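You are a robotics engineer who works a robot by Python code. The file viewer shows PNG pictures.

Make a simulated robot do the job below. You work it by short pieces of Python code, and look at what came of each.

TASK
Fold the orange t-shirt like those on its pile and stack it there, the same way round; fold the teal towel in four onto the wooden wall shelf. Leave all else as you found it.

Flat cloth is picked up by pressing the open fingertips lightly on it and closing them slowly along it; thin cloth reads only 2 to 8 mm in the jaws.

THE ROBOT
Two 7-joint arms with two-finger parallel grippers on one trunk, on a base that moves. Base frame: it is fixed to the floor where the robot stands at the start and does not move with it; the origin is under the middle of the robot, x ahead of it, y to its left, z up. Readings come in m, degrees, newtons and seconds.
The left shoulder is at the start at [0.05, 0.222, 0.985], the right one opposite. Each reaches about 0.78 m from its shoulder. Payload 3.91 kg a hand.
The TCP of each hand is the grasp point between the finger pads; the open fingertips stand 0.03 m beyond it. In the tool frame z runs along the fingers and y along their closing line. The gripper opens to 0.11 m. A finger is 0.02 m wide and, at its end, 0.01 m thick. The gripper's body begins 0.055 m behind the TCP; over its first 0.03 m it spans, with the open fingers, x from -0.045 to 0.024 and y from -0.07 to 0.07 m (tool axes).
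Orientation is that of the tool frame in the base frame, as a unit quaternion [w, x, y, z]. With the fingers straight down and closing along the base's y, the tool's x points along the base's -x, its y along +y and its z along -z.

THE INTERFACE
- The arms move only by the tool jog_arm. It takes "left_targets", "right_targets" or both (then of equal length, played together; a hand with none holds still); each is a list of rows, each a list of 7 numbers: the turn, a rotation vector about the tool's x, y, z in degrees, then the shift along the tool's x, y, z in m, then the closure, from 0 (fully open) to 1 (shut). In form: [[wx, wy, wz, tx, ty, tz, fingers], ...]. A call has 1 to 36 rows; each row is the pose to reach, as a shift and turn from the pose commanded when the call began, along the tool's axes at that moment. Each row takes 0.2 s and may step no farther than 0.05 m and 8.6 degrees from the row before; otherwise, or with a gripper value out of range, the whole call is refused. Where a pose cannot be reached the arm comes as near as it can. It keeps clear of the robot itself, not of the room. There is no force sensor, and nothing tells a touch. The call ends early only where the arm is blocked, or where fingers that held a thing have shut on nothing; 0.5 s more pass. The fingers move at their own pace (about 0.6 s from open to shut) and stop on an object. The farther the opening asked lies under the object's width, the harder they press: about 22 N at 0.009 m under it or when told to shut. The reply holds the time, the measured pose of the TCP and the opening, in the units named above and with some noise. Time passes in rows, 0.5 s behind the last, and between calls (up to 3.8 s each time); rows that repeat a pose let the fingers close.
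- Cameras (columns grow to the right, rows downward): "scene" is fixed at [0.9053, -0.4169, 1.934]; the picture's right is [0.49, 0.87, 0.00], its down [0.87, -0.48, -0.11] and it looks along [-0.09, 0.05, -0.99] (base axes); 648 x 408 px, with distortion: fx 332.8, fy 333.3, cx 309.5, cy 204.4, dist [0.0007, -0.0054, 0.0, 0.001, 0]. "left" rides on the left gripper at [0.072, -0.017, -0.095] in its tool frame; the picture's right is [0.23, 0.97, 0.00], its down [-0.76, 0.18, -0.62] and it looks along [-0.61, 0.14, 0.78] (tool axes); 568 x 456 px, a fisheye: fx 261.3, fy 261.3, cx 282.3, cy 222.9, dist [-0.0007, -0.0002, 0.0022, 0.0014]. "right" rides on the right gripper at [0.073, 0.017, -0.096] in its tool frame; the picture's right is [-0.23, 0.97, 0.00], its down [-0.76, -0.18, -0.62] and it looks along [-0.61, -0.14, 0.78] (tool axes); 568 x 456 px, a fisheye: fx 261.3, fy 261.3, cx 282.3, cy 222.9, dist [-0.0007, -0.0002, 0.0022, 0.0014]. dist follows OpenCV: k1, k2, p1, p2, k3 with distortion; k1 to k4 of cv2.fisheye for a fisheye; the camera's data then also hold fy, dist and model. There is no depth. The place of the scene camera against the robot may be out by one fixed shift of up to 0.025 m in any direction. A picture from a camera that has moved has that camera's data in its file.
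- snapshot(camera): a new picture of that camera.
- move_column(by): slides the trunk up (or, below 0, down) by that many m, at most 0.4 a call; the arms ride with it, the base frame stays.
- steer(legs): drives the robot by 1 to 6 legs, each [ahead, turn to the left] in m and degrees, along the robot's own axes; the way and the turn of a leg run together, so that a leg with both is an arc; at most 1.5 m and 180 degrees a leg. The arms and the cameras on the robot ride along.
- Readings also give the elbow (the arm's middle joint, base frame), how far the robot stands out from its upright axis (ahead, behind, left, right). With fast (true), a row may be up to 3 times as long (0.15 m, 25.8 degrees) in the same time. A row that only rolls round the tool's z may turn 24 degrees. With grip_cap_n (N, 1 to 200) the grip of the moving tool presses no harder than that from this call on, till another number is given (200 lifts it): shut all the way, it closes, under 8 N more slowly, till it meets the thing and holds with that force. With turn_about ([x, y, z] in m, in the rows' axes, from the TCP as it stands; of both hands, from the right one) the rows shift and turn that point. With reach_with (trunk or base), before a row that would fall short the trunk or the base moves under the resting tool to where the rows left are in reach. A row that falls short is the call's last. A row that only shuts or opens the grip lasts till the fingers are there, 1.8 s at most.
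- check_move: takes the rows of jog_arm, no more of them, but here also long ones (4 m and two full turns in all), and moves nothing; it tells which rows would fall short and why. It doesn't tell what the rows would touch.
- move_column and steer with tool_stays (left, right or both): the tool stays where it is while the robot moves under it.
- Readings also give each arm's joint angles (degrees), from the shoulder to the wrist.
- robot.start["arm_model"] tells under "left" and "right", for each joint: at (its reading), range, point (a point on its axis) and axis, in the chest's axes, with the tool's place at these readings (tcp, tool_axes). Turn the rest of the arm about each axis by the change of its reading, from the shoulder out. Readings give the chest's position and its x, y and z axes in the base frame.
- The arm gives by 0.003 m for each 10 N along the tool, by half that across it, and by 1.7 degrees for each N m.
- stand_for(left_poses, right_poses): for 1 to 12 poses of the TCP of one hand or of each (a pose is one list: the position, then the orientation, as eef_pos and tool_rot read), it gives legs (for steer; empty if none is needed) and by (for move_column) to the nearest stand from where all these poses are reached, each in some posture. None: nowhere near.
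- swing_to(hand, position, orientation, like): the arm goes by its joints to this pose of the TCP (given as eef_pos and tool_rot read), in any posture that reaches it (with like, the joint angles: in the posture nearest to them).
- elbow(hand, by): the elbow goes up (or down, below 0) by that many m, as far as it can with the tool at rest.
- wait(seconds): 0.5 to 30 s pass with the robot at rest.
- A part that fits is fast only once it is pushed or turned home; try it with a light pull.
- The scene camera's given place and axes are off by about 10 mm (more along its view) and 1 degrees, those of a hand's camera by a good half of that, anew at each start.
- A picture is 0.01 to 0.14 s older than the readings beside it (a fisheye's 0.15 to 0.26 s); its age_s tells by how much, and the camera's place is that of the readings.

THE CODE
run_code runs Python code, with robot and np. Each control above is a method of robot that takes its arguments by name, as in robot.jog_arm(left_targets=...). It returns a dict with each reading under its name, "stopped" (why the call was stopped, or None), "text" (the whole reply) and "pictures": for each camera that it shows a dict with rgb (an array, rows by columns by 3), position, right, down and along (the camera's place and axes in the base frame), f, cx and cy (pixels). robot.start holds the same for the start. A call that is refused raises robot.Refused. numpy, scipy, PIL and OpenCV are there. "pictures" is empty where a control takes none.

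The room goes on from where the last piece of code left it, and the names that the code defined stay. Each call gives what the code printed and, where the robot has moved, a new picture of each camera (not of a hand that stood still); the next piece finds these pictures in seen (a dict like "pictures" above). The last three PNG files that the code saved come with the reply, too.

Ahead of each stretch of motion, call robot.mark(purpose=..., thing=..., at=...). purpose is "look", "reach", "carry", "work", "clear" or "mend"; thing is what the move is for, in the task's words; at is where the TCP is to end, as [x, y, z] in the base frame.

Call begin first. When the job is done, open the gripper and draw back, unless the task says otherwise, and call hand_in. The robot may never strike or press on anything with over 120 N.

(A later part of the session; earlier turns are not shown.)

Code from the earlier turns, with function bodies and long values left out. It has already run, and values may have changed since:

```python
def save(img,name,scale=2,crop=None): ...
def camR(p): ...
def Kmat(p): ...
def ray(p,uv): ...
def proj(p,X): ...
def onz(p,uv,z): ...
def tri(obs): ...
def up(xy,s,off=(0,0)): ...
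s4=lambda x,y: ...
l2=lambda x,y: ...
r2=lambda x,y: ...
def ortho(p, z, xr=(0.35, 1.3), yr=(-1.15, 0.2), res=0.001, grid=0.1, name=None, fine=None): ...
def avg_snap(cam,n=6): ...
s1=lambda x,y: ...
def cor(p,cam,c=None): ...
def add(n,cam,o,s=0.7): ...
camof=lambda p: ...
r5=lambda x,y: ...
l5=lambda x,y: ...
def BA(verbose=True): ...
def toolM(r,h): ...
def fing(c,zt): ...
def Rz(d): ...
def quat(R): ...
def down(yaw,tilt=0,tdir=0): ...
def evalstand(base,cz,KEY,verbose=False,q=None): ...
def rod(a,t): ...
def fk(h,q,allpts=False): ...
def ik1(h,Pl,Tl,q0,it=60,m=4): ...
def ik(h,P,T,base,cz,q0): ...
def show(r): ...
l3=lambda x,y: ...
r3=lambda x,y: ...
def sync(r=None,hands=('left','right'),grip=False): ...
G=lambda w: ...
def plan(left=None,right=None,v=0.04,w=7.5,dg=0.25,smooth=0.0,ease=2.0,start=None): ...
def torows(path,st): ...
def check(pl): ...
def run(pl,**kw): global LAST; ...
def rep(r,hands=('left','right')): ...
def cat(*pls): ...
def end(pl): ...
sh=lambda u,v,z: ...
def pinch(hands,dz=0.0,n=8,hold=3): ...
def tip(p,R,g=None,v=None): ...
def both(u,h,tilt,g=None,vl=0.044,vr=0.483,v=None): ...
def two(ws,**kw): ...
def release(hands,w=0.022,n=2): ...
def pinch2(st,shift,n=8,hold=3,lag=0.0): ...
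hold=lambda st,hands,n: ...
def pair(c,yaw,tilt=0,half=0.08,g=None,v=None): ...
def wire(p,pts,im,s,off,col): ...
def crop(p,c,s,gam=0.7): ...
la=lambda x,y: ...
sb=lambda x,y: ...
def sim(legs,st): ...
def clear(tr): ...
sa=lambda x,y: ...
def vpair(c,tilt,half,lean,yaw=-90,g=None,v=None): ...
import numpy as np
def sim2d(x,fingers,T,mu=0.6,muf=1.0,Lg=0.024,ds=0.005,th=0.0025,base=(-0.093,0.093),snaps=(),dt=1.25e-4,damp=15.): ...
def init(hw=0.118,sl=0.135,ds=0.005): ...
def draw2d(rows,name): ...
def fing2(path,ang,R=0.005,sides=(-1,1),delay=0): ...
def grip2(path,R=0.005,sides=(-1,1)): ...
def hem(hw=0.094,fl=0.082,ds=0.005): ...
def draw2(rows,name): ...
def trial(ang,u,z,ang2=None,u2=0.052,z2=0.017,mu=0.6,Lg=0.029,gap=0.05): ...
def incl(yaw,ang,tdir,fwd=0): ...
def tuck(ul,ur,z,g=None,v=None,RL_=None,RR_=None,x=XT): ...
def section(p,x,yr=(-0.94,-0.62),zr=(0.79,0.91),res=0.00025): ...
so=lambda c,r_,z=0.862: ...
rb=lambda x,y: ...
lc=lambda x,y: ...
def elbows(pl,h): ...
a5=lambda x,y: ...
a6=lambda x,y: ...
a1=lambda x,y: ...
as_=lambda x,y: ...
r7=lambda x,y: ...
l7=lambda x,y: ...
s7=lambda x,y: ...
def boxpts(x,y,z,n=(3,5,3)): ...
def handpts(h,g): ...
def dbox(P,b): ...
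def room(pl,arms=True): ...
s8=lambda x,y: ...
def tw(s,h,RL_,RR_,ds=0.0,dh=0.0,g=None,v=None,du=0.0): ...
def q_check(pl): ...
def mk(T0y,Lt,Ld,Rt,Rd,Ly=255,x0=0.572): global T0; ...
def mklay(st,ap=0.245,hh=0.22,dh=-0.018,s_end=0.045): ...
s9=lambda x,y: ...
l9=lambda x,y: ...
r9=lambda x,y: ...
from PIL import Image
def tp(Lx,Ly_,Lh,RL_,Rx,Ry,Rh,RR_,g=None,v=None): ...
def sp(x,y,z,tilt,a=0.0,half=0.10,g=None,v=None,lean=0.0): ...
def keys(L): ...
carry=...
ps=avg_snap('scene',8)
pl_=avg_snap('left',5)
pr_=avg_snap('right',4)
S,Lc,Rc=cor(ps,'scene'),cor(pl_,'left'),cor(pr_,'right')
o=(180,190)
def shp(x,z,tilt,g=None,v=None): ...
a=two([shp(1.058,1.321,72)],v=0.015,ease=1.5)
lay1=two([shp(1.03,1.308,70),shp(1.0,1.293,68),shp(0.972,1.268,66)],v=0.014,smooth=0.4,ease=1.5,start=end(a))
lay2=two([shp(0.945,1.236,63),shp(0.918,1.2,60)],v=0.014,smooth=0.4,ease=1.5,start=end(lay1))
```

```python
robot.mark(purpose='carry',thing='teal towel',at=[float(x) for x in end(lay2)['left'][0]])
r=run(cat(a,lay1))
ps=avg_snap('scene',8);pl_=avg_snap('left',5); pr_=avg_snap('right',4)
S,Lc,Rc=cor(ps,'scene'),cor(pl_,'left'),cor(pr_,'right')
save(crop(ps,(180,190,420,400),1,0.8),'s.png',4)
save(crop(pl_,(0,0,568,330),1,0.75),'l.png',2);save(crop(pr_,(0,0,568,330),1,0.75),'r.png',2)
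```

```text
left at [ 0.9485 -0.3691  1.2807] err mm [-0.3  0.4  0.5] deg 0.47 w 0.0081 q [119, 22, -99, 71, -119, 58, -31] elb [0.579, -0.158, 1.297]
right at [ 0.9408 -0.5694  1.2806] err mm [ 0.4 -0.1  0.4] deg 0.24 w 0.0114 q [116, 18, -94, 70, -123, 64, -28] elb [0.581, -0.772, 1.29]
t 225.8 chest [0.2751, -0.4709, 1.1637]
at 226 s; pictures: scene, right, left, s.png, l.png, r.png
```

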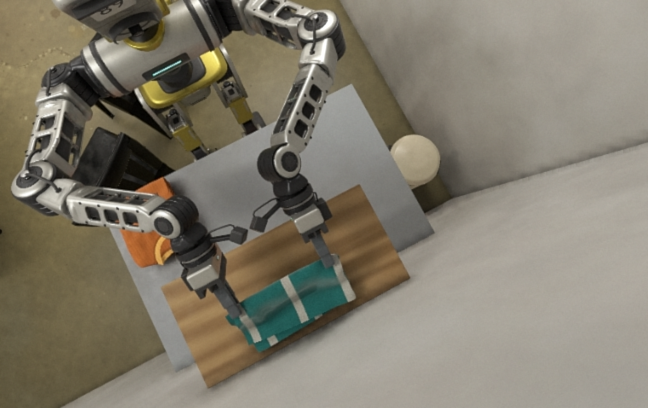

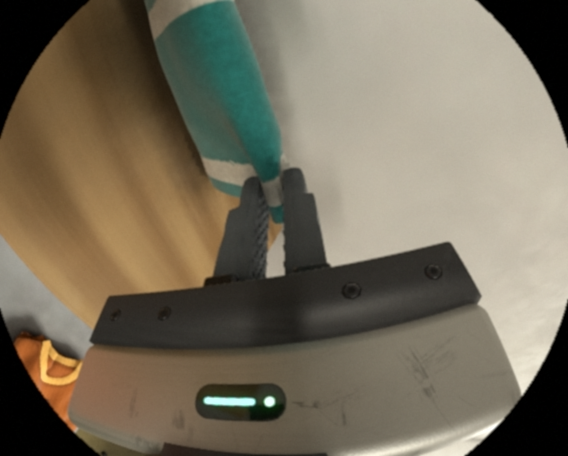

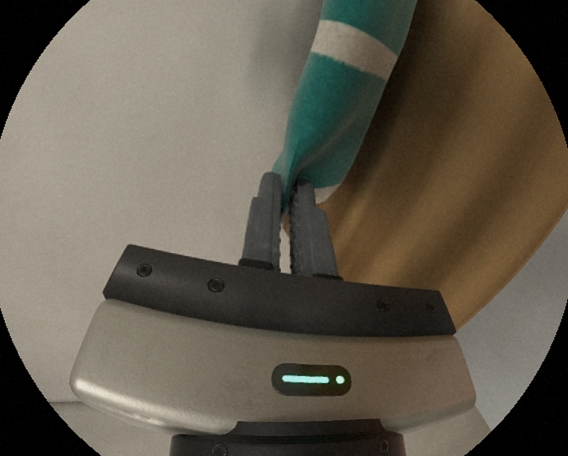

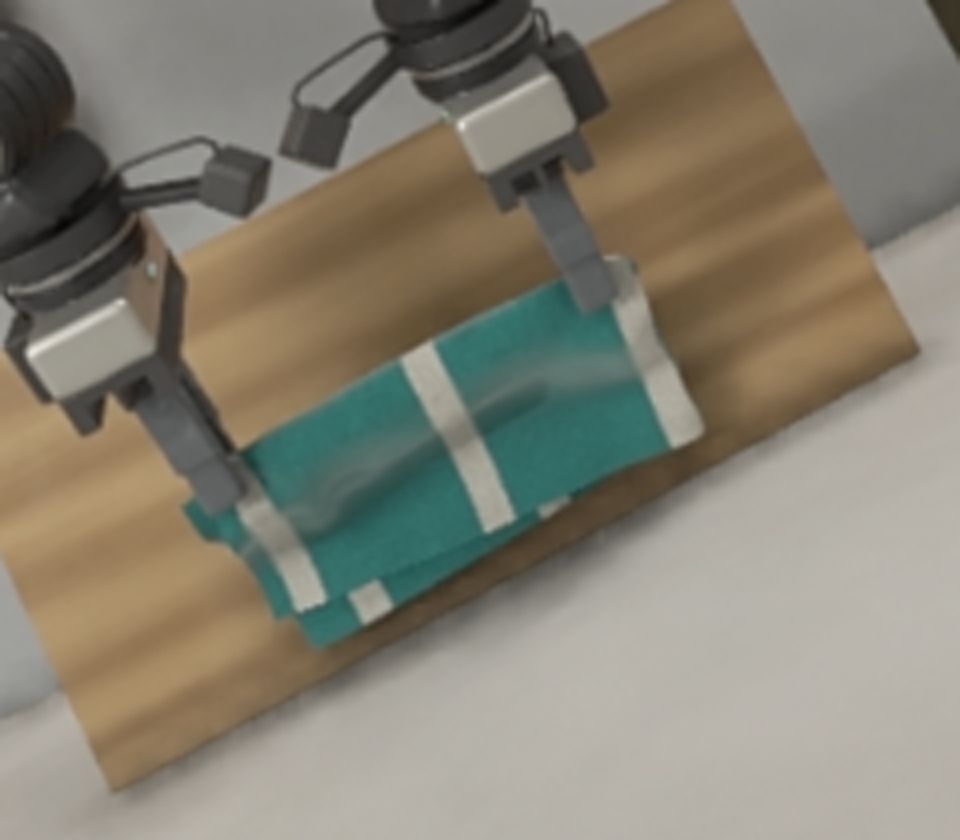

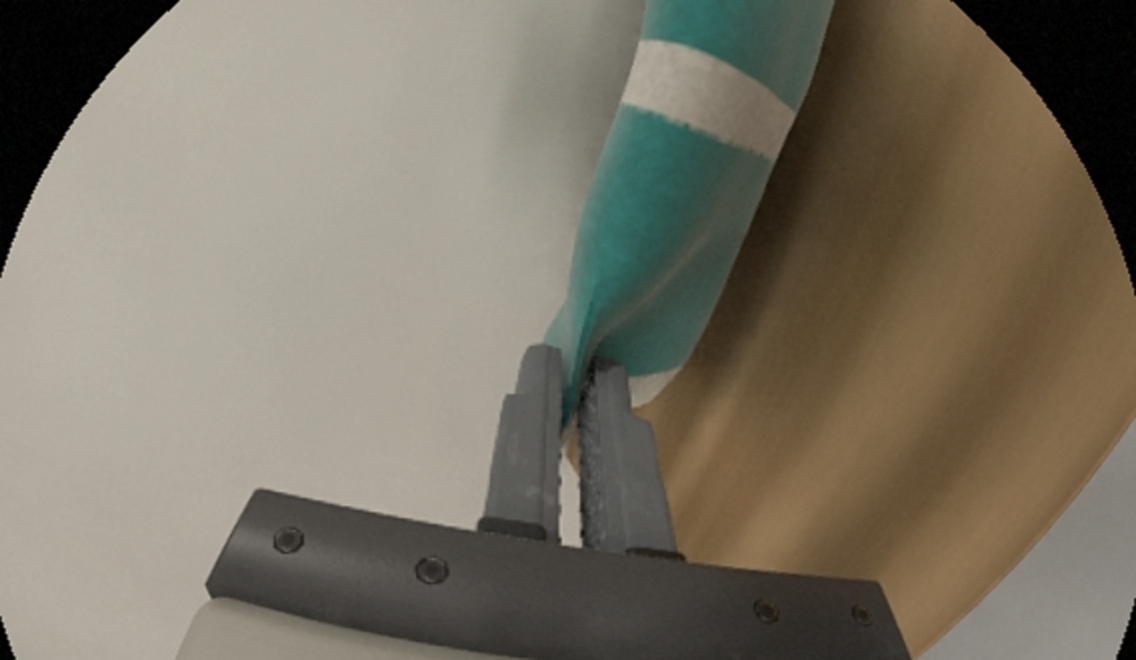

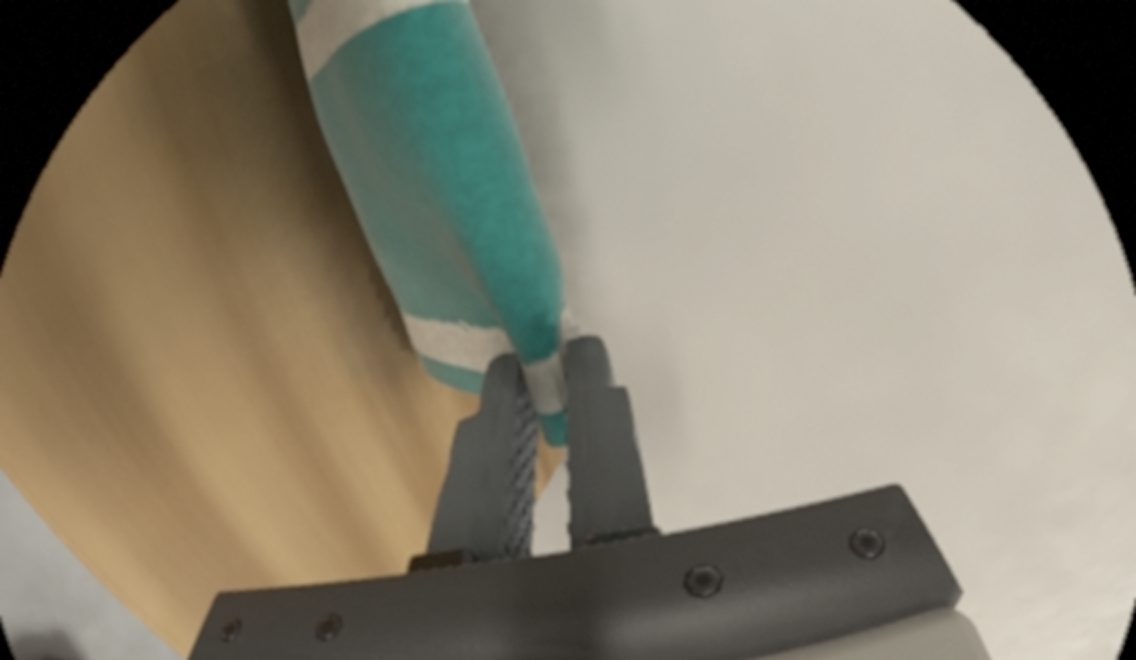

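```python
lay2=two([shp(0.945,1.236,63),shp(0.92,1.2,60)],v=0.014,smooth=0.4,ease=1.5)
robot.mark(purpose='carry',thing='teal towel',at=[float(x) for x in end(lay2)['left'][0]])
r=run(lay2)
ps=avg_snap('scene',8);pl_=avg_snap('left',5); pr_=avg_snap('right',4)
S,Lc,Rc=cor(ps,'scene'),cor(pl_,'left'),cor(pr_,'right')
ortho(S,1.192,(0.82,1.12),(-0.74,-0.2),0.0005,0.05,'o.png')
save(crop(pl_,(0,0,568,330),1,0.75),'l.png',2);save(crop(pr_,(0,0,568,330),1,0.75),'r.png',2)
```

```text
left at [ 0.8981 -0.3672  1.2155] err mm [-0.1  0.2  0.5] deg 0.16 w 0.0081 q [118, 29, -102, 89, -120, 63, -21] elb [0.569, -0.125, 1.288]
right at [ 0.8901 -0.5681  1.2154] err mm [ 0.2 -0.9  0.4] deg 0.17 w 0.0114 q [114, 25, -96, 88, -124, 71, -18] elb [0.575, -0.805, 1.275]
t 227.8 chest [0.275, -0.471, 1.1638]
at 228 s; pictures: scene, right, left, o.png, l.png, r.png
```

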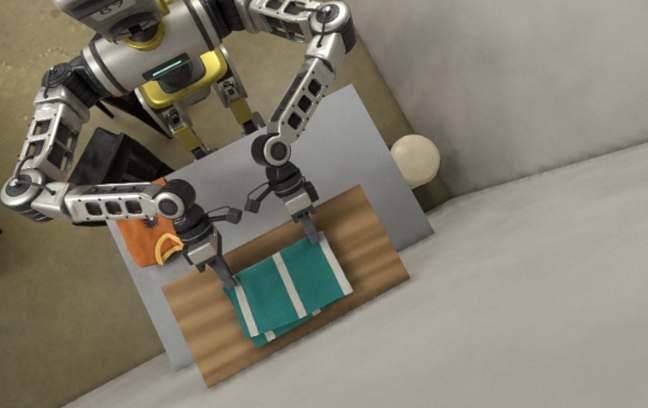

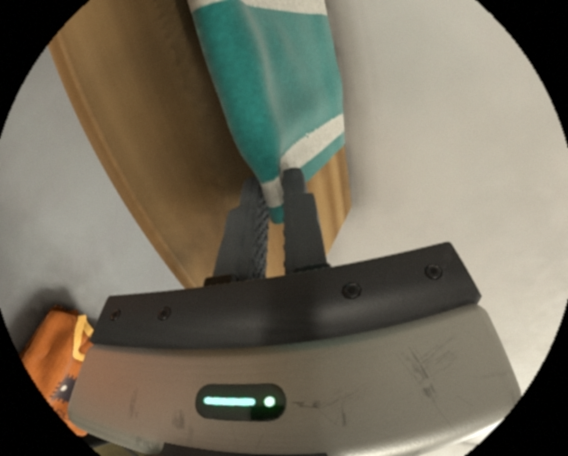

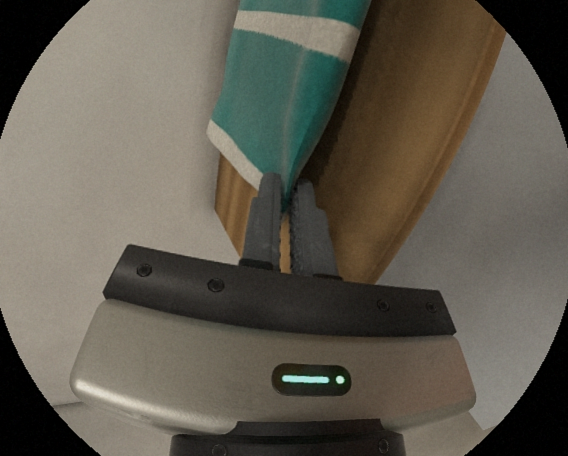

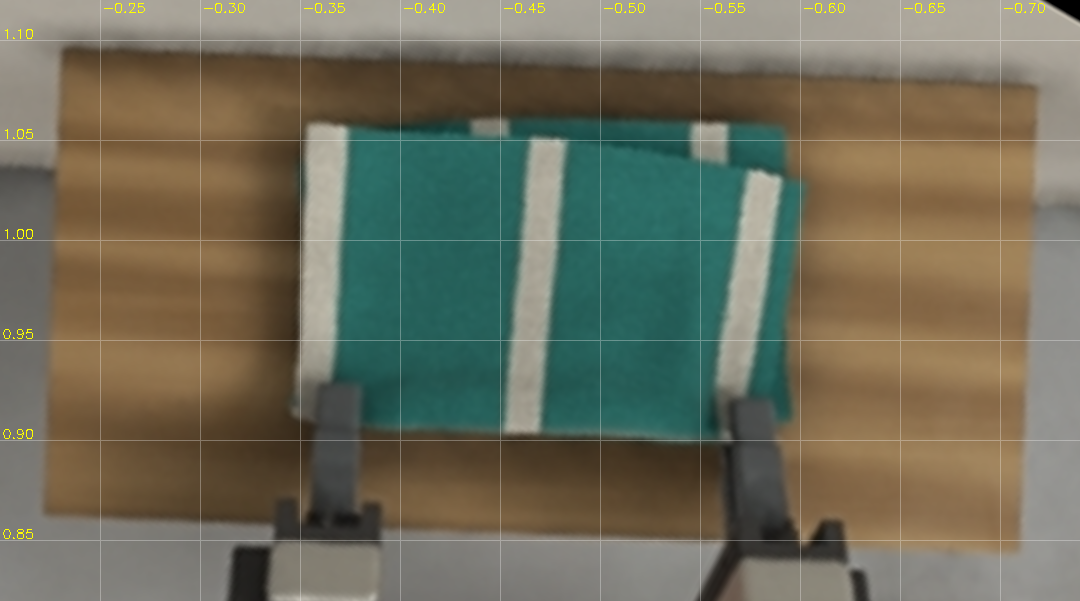

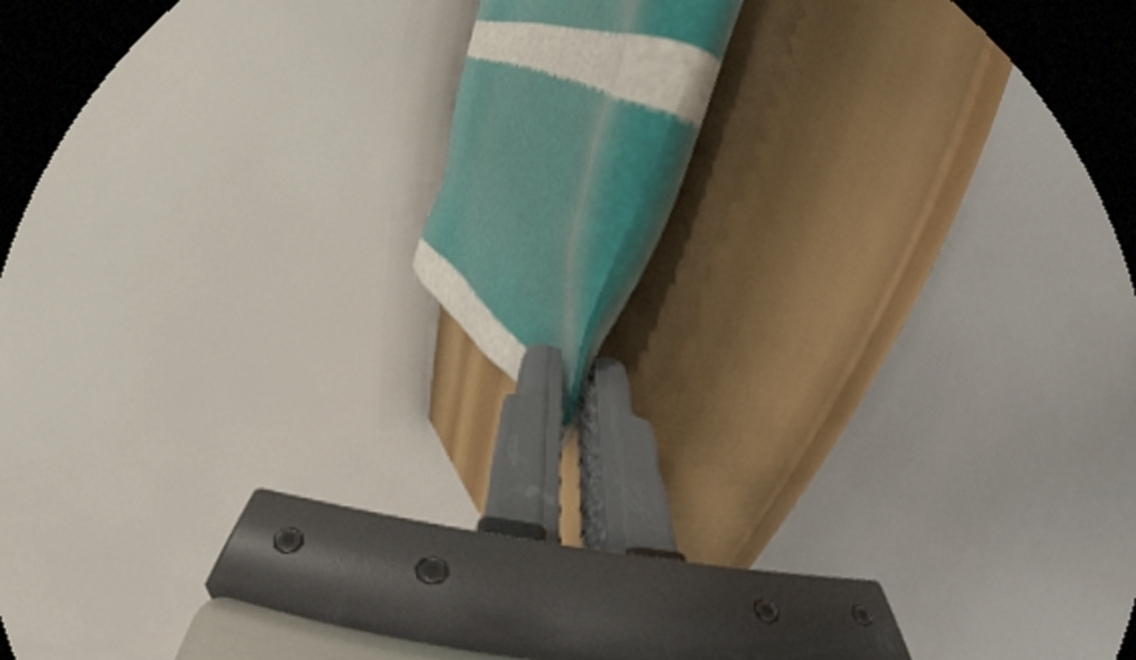

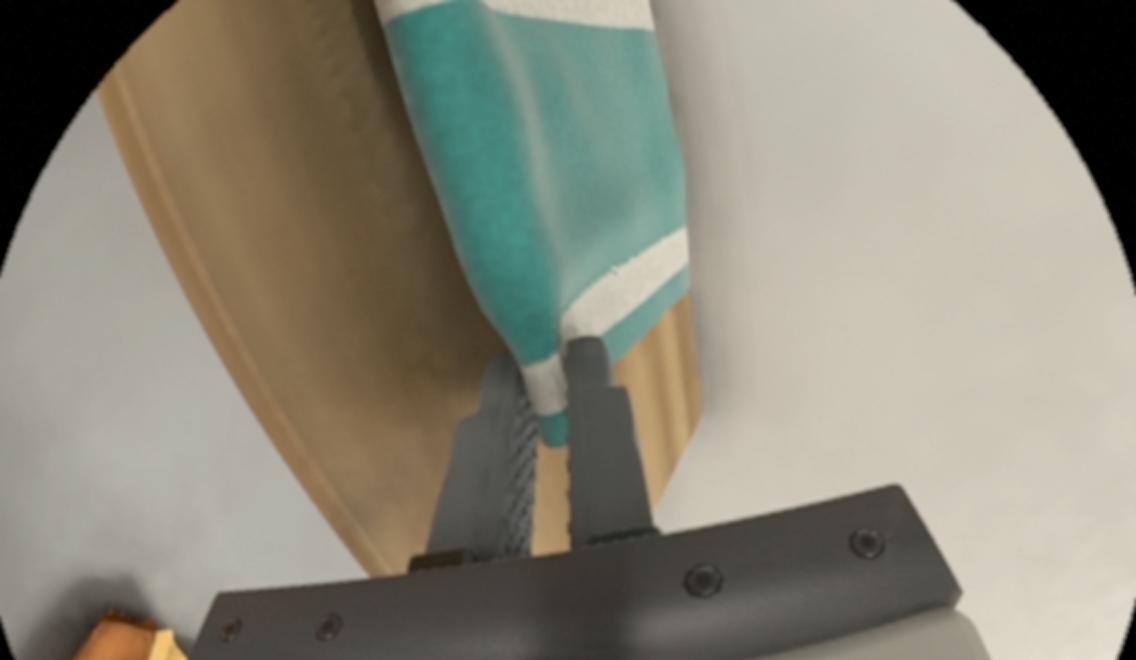

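```python
op=two([shp(0.9175,1.2045,60,g=G(0.028))],dg=0.25,ease=0)
op=cat(op,hold(end(op),['left','right'],2))
out=two([shp(0.882,1.21,60,g=G(0.028),v=0.012),shp(0.84,1.228,59,g=G(0.04),v=0.03),sp(0.74,-0.468,1.2,52,-1,half=0.15,g=G(0.11),v=0.04)],smooth=0.5,ease=1.5,start=end(op))
check(cat(op,out));room(cat(op,out))
```

```text
check 13 rows: every row is in reach
left {'shelf': (0.003, 'finger', 3), 'wall': (0.163, 'finger', 3), 'shirt': (0.412, 'body', 0), 'table': (0.375, 'body', 0)}
right {'shelf': (0.003, 'finger', 3), 'wall': (0.164, 'finger', 1), 'shirt': (0.272, 'finger', 12), 'table': (0.375, 'body', 0)}
at 228 s; pictures: scene
```

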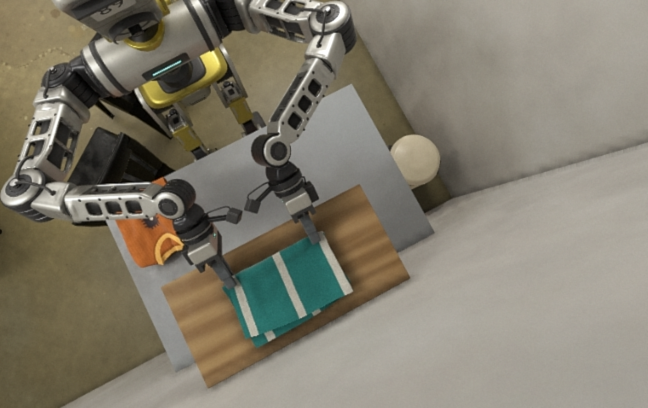

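```python
robot.mark(purpose='clear',thing='teal towel',at=[float(x) for x in end(out)['left'][0]])
r=run(cat(op,out))
ps=avg_snap('scene',8);pl_=avg_snap('left',5); pr_=avg_snap('right',4)
S,Lc,Rc=cor(ps,'scene'),cor(pl_,'left'),cor(pr_,'right')
ortho(S,1.192,(0.82,1.12),(-0.74,-0.2),0.0005,0.05,'o.png')
save(crop(pl_,(0,0,568,330),1,0.75),'l.png',2);save(crop(pr_,(0,0,568,330),1,0.75),'r.png',2)
```

```text
left at [ 0.7182 -0.3174  1.2185] err mm [-0.8  0.2  0. ] deg 0.32 w 0.1101 q [131, 49, -97, 126, -105, 82, -12] elb [0.49, -0.039, 1.301]
right at [ 0.7136 -0.6178  1.2194] err mm [-0.1 -0.2  0.9] deg 0.21 w 0.1098 q [124, 45, -88, 125, -107, 88, -10] elb [0.505, -0.893, 1.29]
t 231.0 chest [0.2751, -0.4708, 1.1641]
at 231 s; pictures: scene, right, left, o.png, l.png, r.png
```

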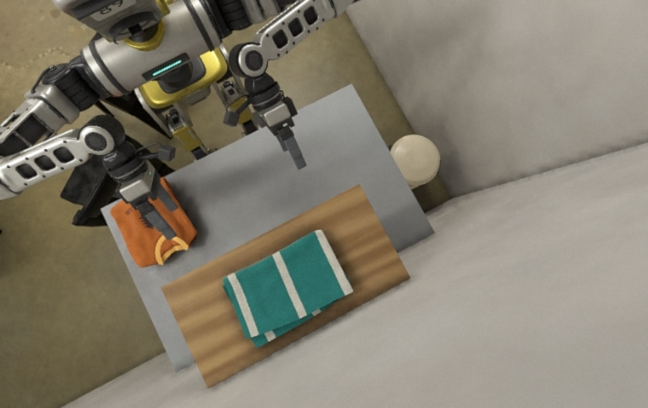

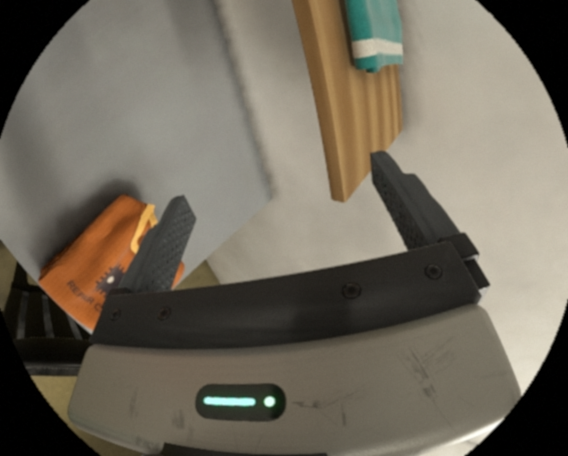

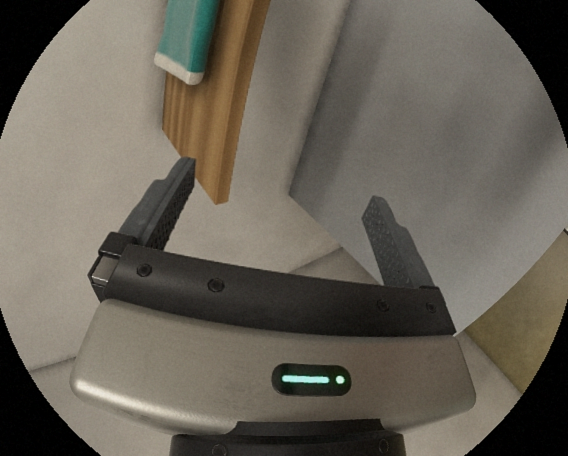

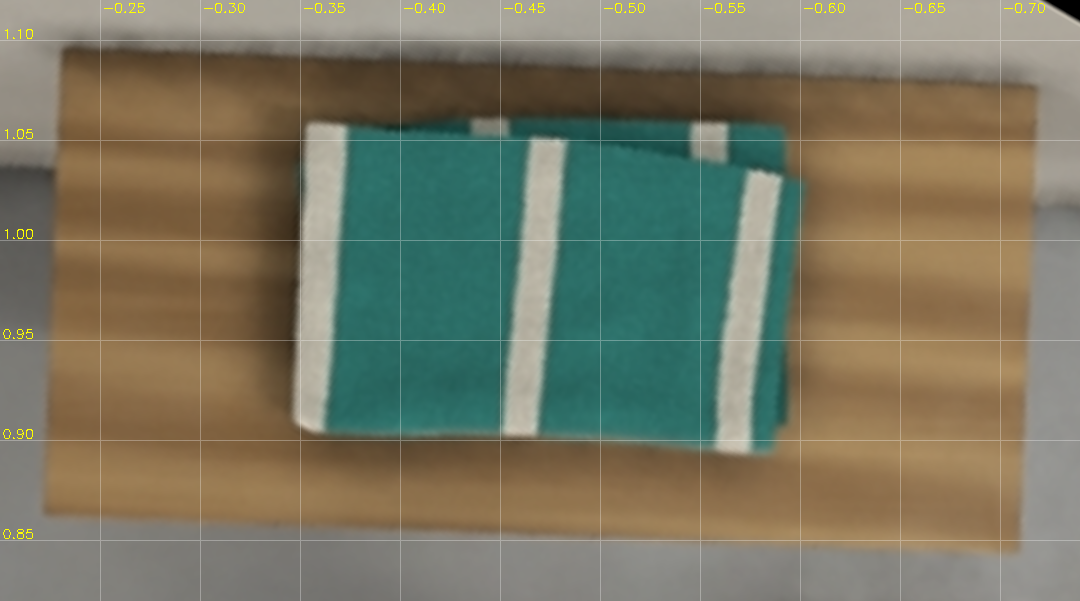

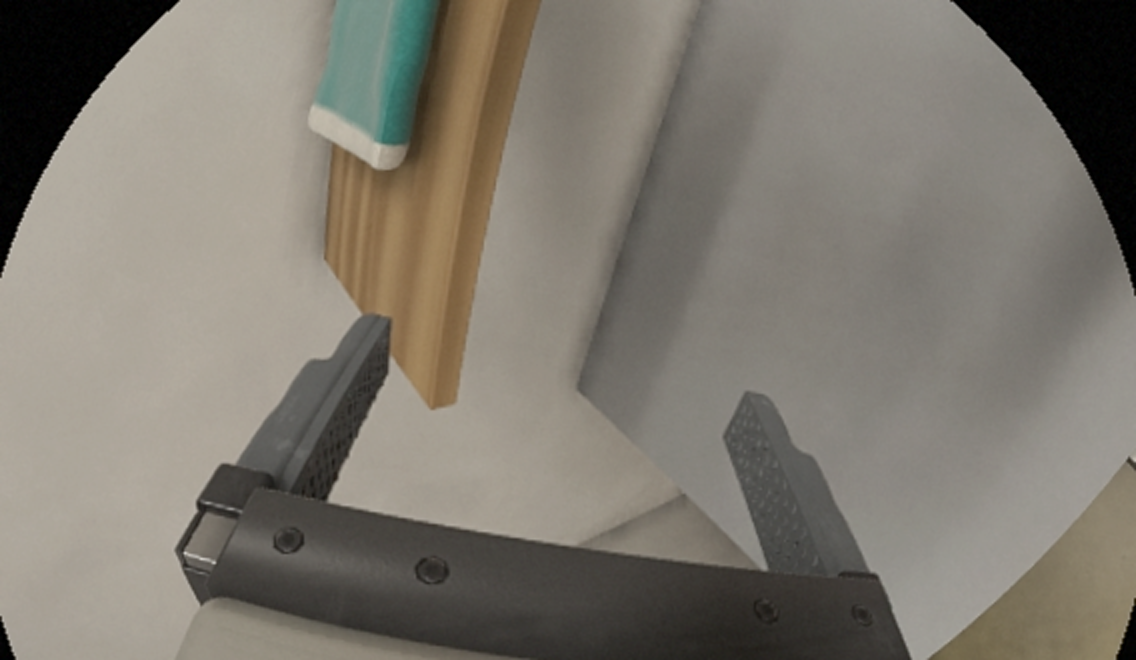

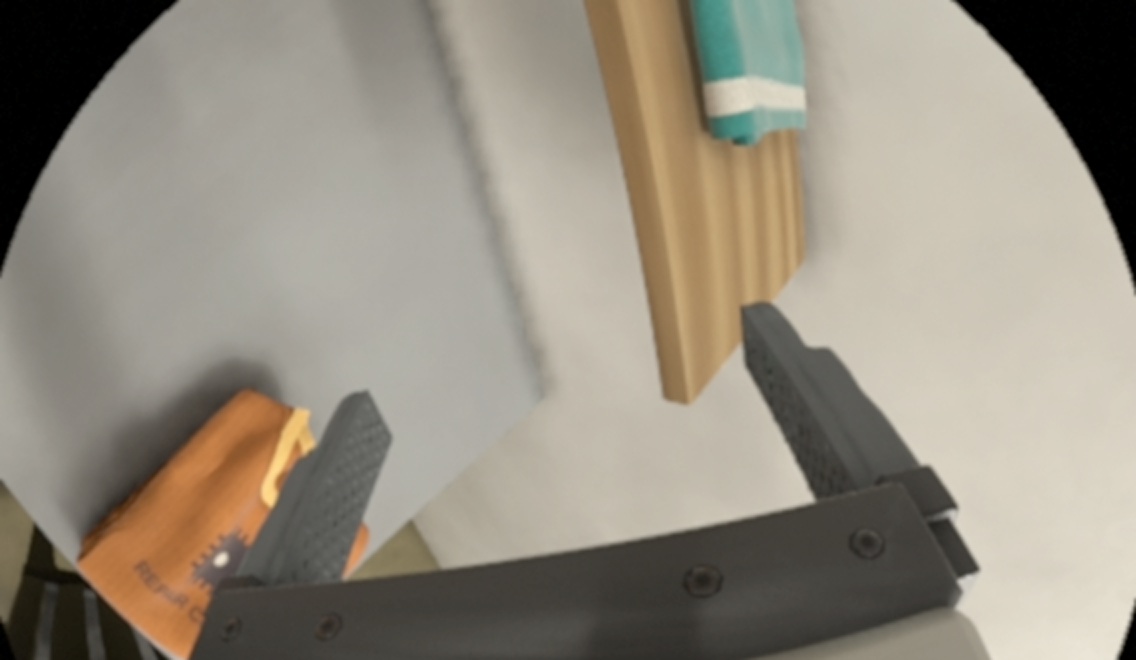

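```python
def opx(c,r): return proj(S,np.array([1.12-r*0.0005,-0.2-c*0.0005,1.192]))
print('far left',tri([(S,opx(307,123)),(Lc,up((309,126),2))]), tri([(S,opx(347,126)),(Lc,up((313,103),2))]))
print('near left',tri([(S,opx(326,431)),(Lc,up((383,143),2))]))
print('far right',tri([(S,opx(803,181)),(Rc,up((806,128),2))]), tri([(S,opx(748,170)),(Rc,up((805,88),2))]))
print('near right',tri([(S,opx(716,449)),(Rc,up((712,81),2))]))
s0=robot.start['pictures']['scene']['rgb']
Image.fromarray(np.vstack([crop({'rgb':s0},(0,0,520,408),1,0.8),crop(ps,(0,0,520,408),1,0.8)])).resize((832,1306),Image.LANCZOS).save('cmp.png')
ortho(Rc,0.87,(0.45,0.82),(-0.95,-0.6),0.0005,0.05,'sh.png');
```

```text
far left (array([ 1.0552, -0.3554,  1.2085]), [0.001, 0.001]) (array([ 1.0539, -0.374 ,  1.2075]), [0.0001, 0.0001])
near left (array([ 0.9045, -0.3632,  1.2031]), [0.0002, 0.0002])
far right (array([ 1.0279, -0.5979,  1.2015]), [0.0009, 0.0009]) (array([ 1.033 , -0.5699,  1.2034]), [0.0013, 0.0013])
near right (array([ 0.8954, -0.5557,  1.1931]), [0.002, 0.002])
at 231 s; pictures: cmp.png, sh.png
```

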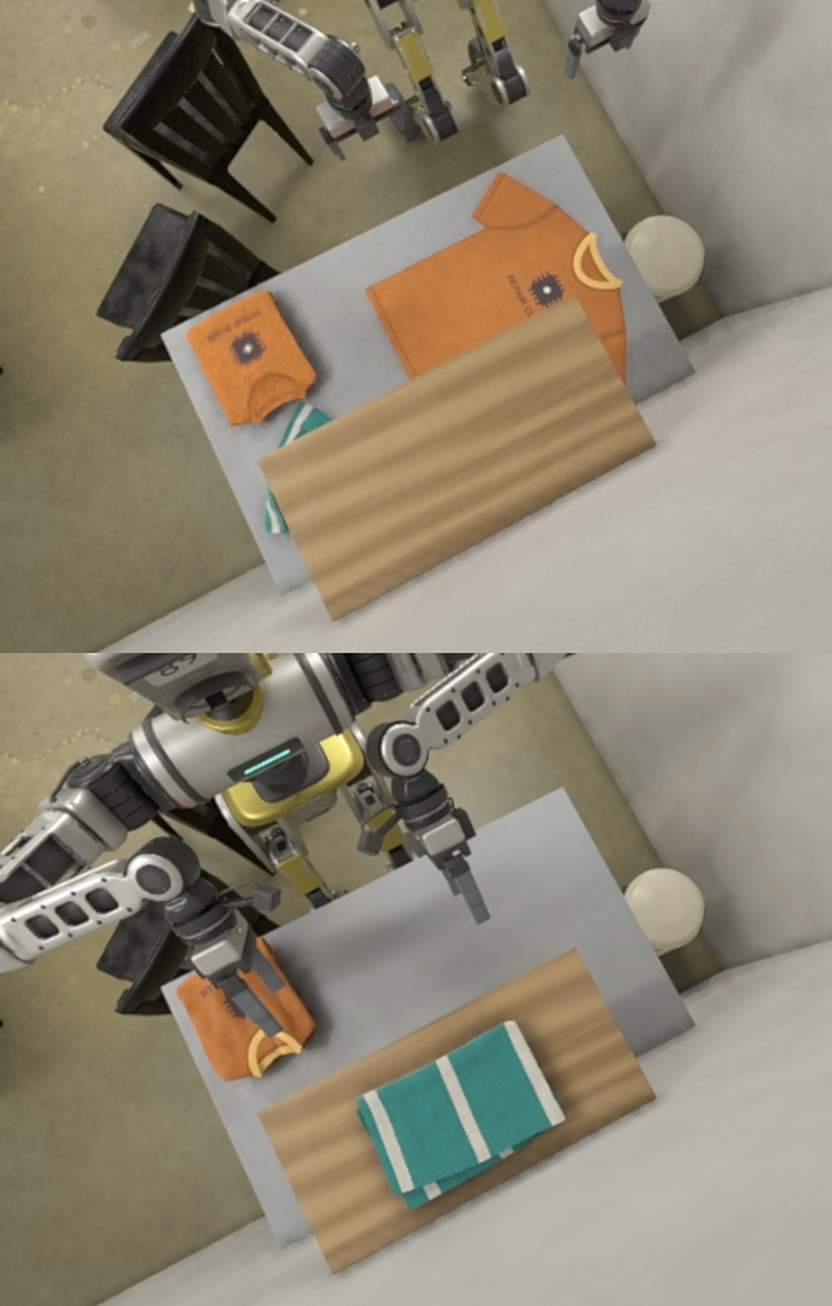

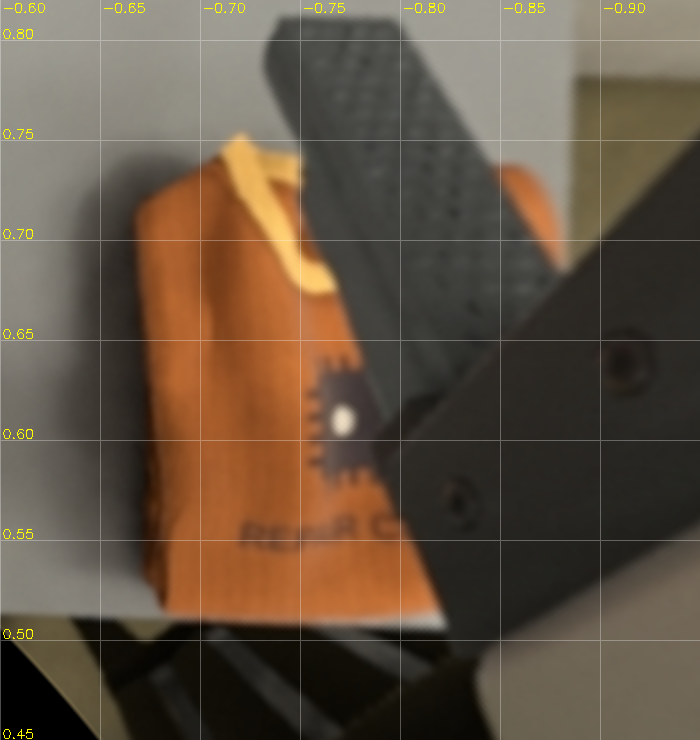

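Request:
hand_in()

```text
Handed in.
```

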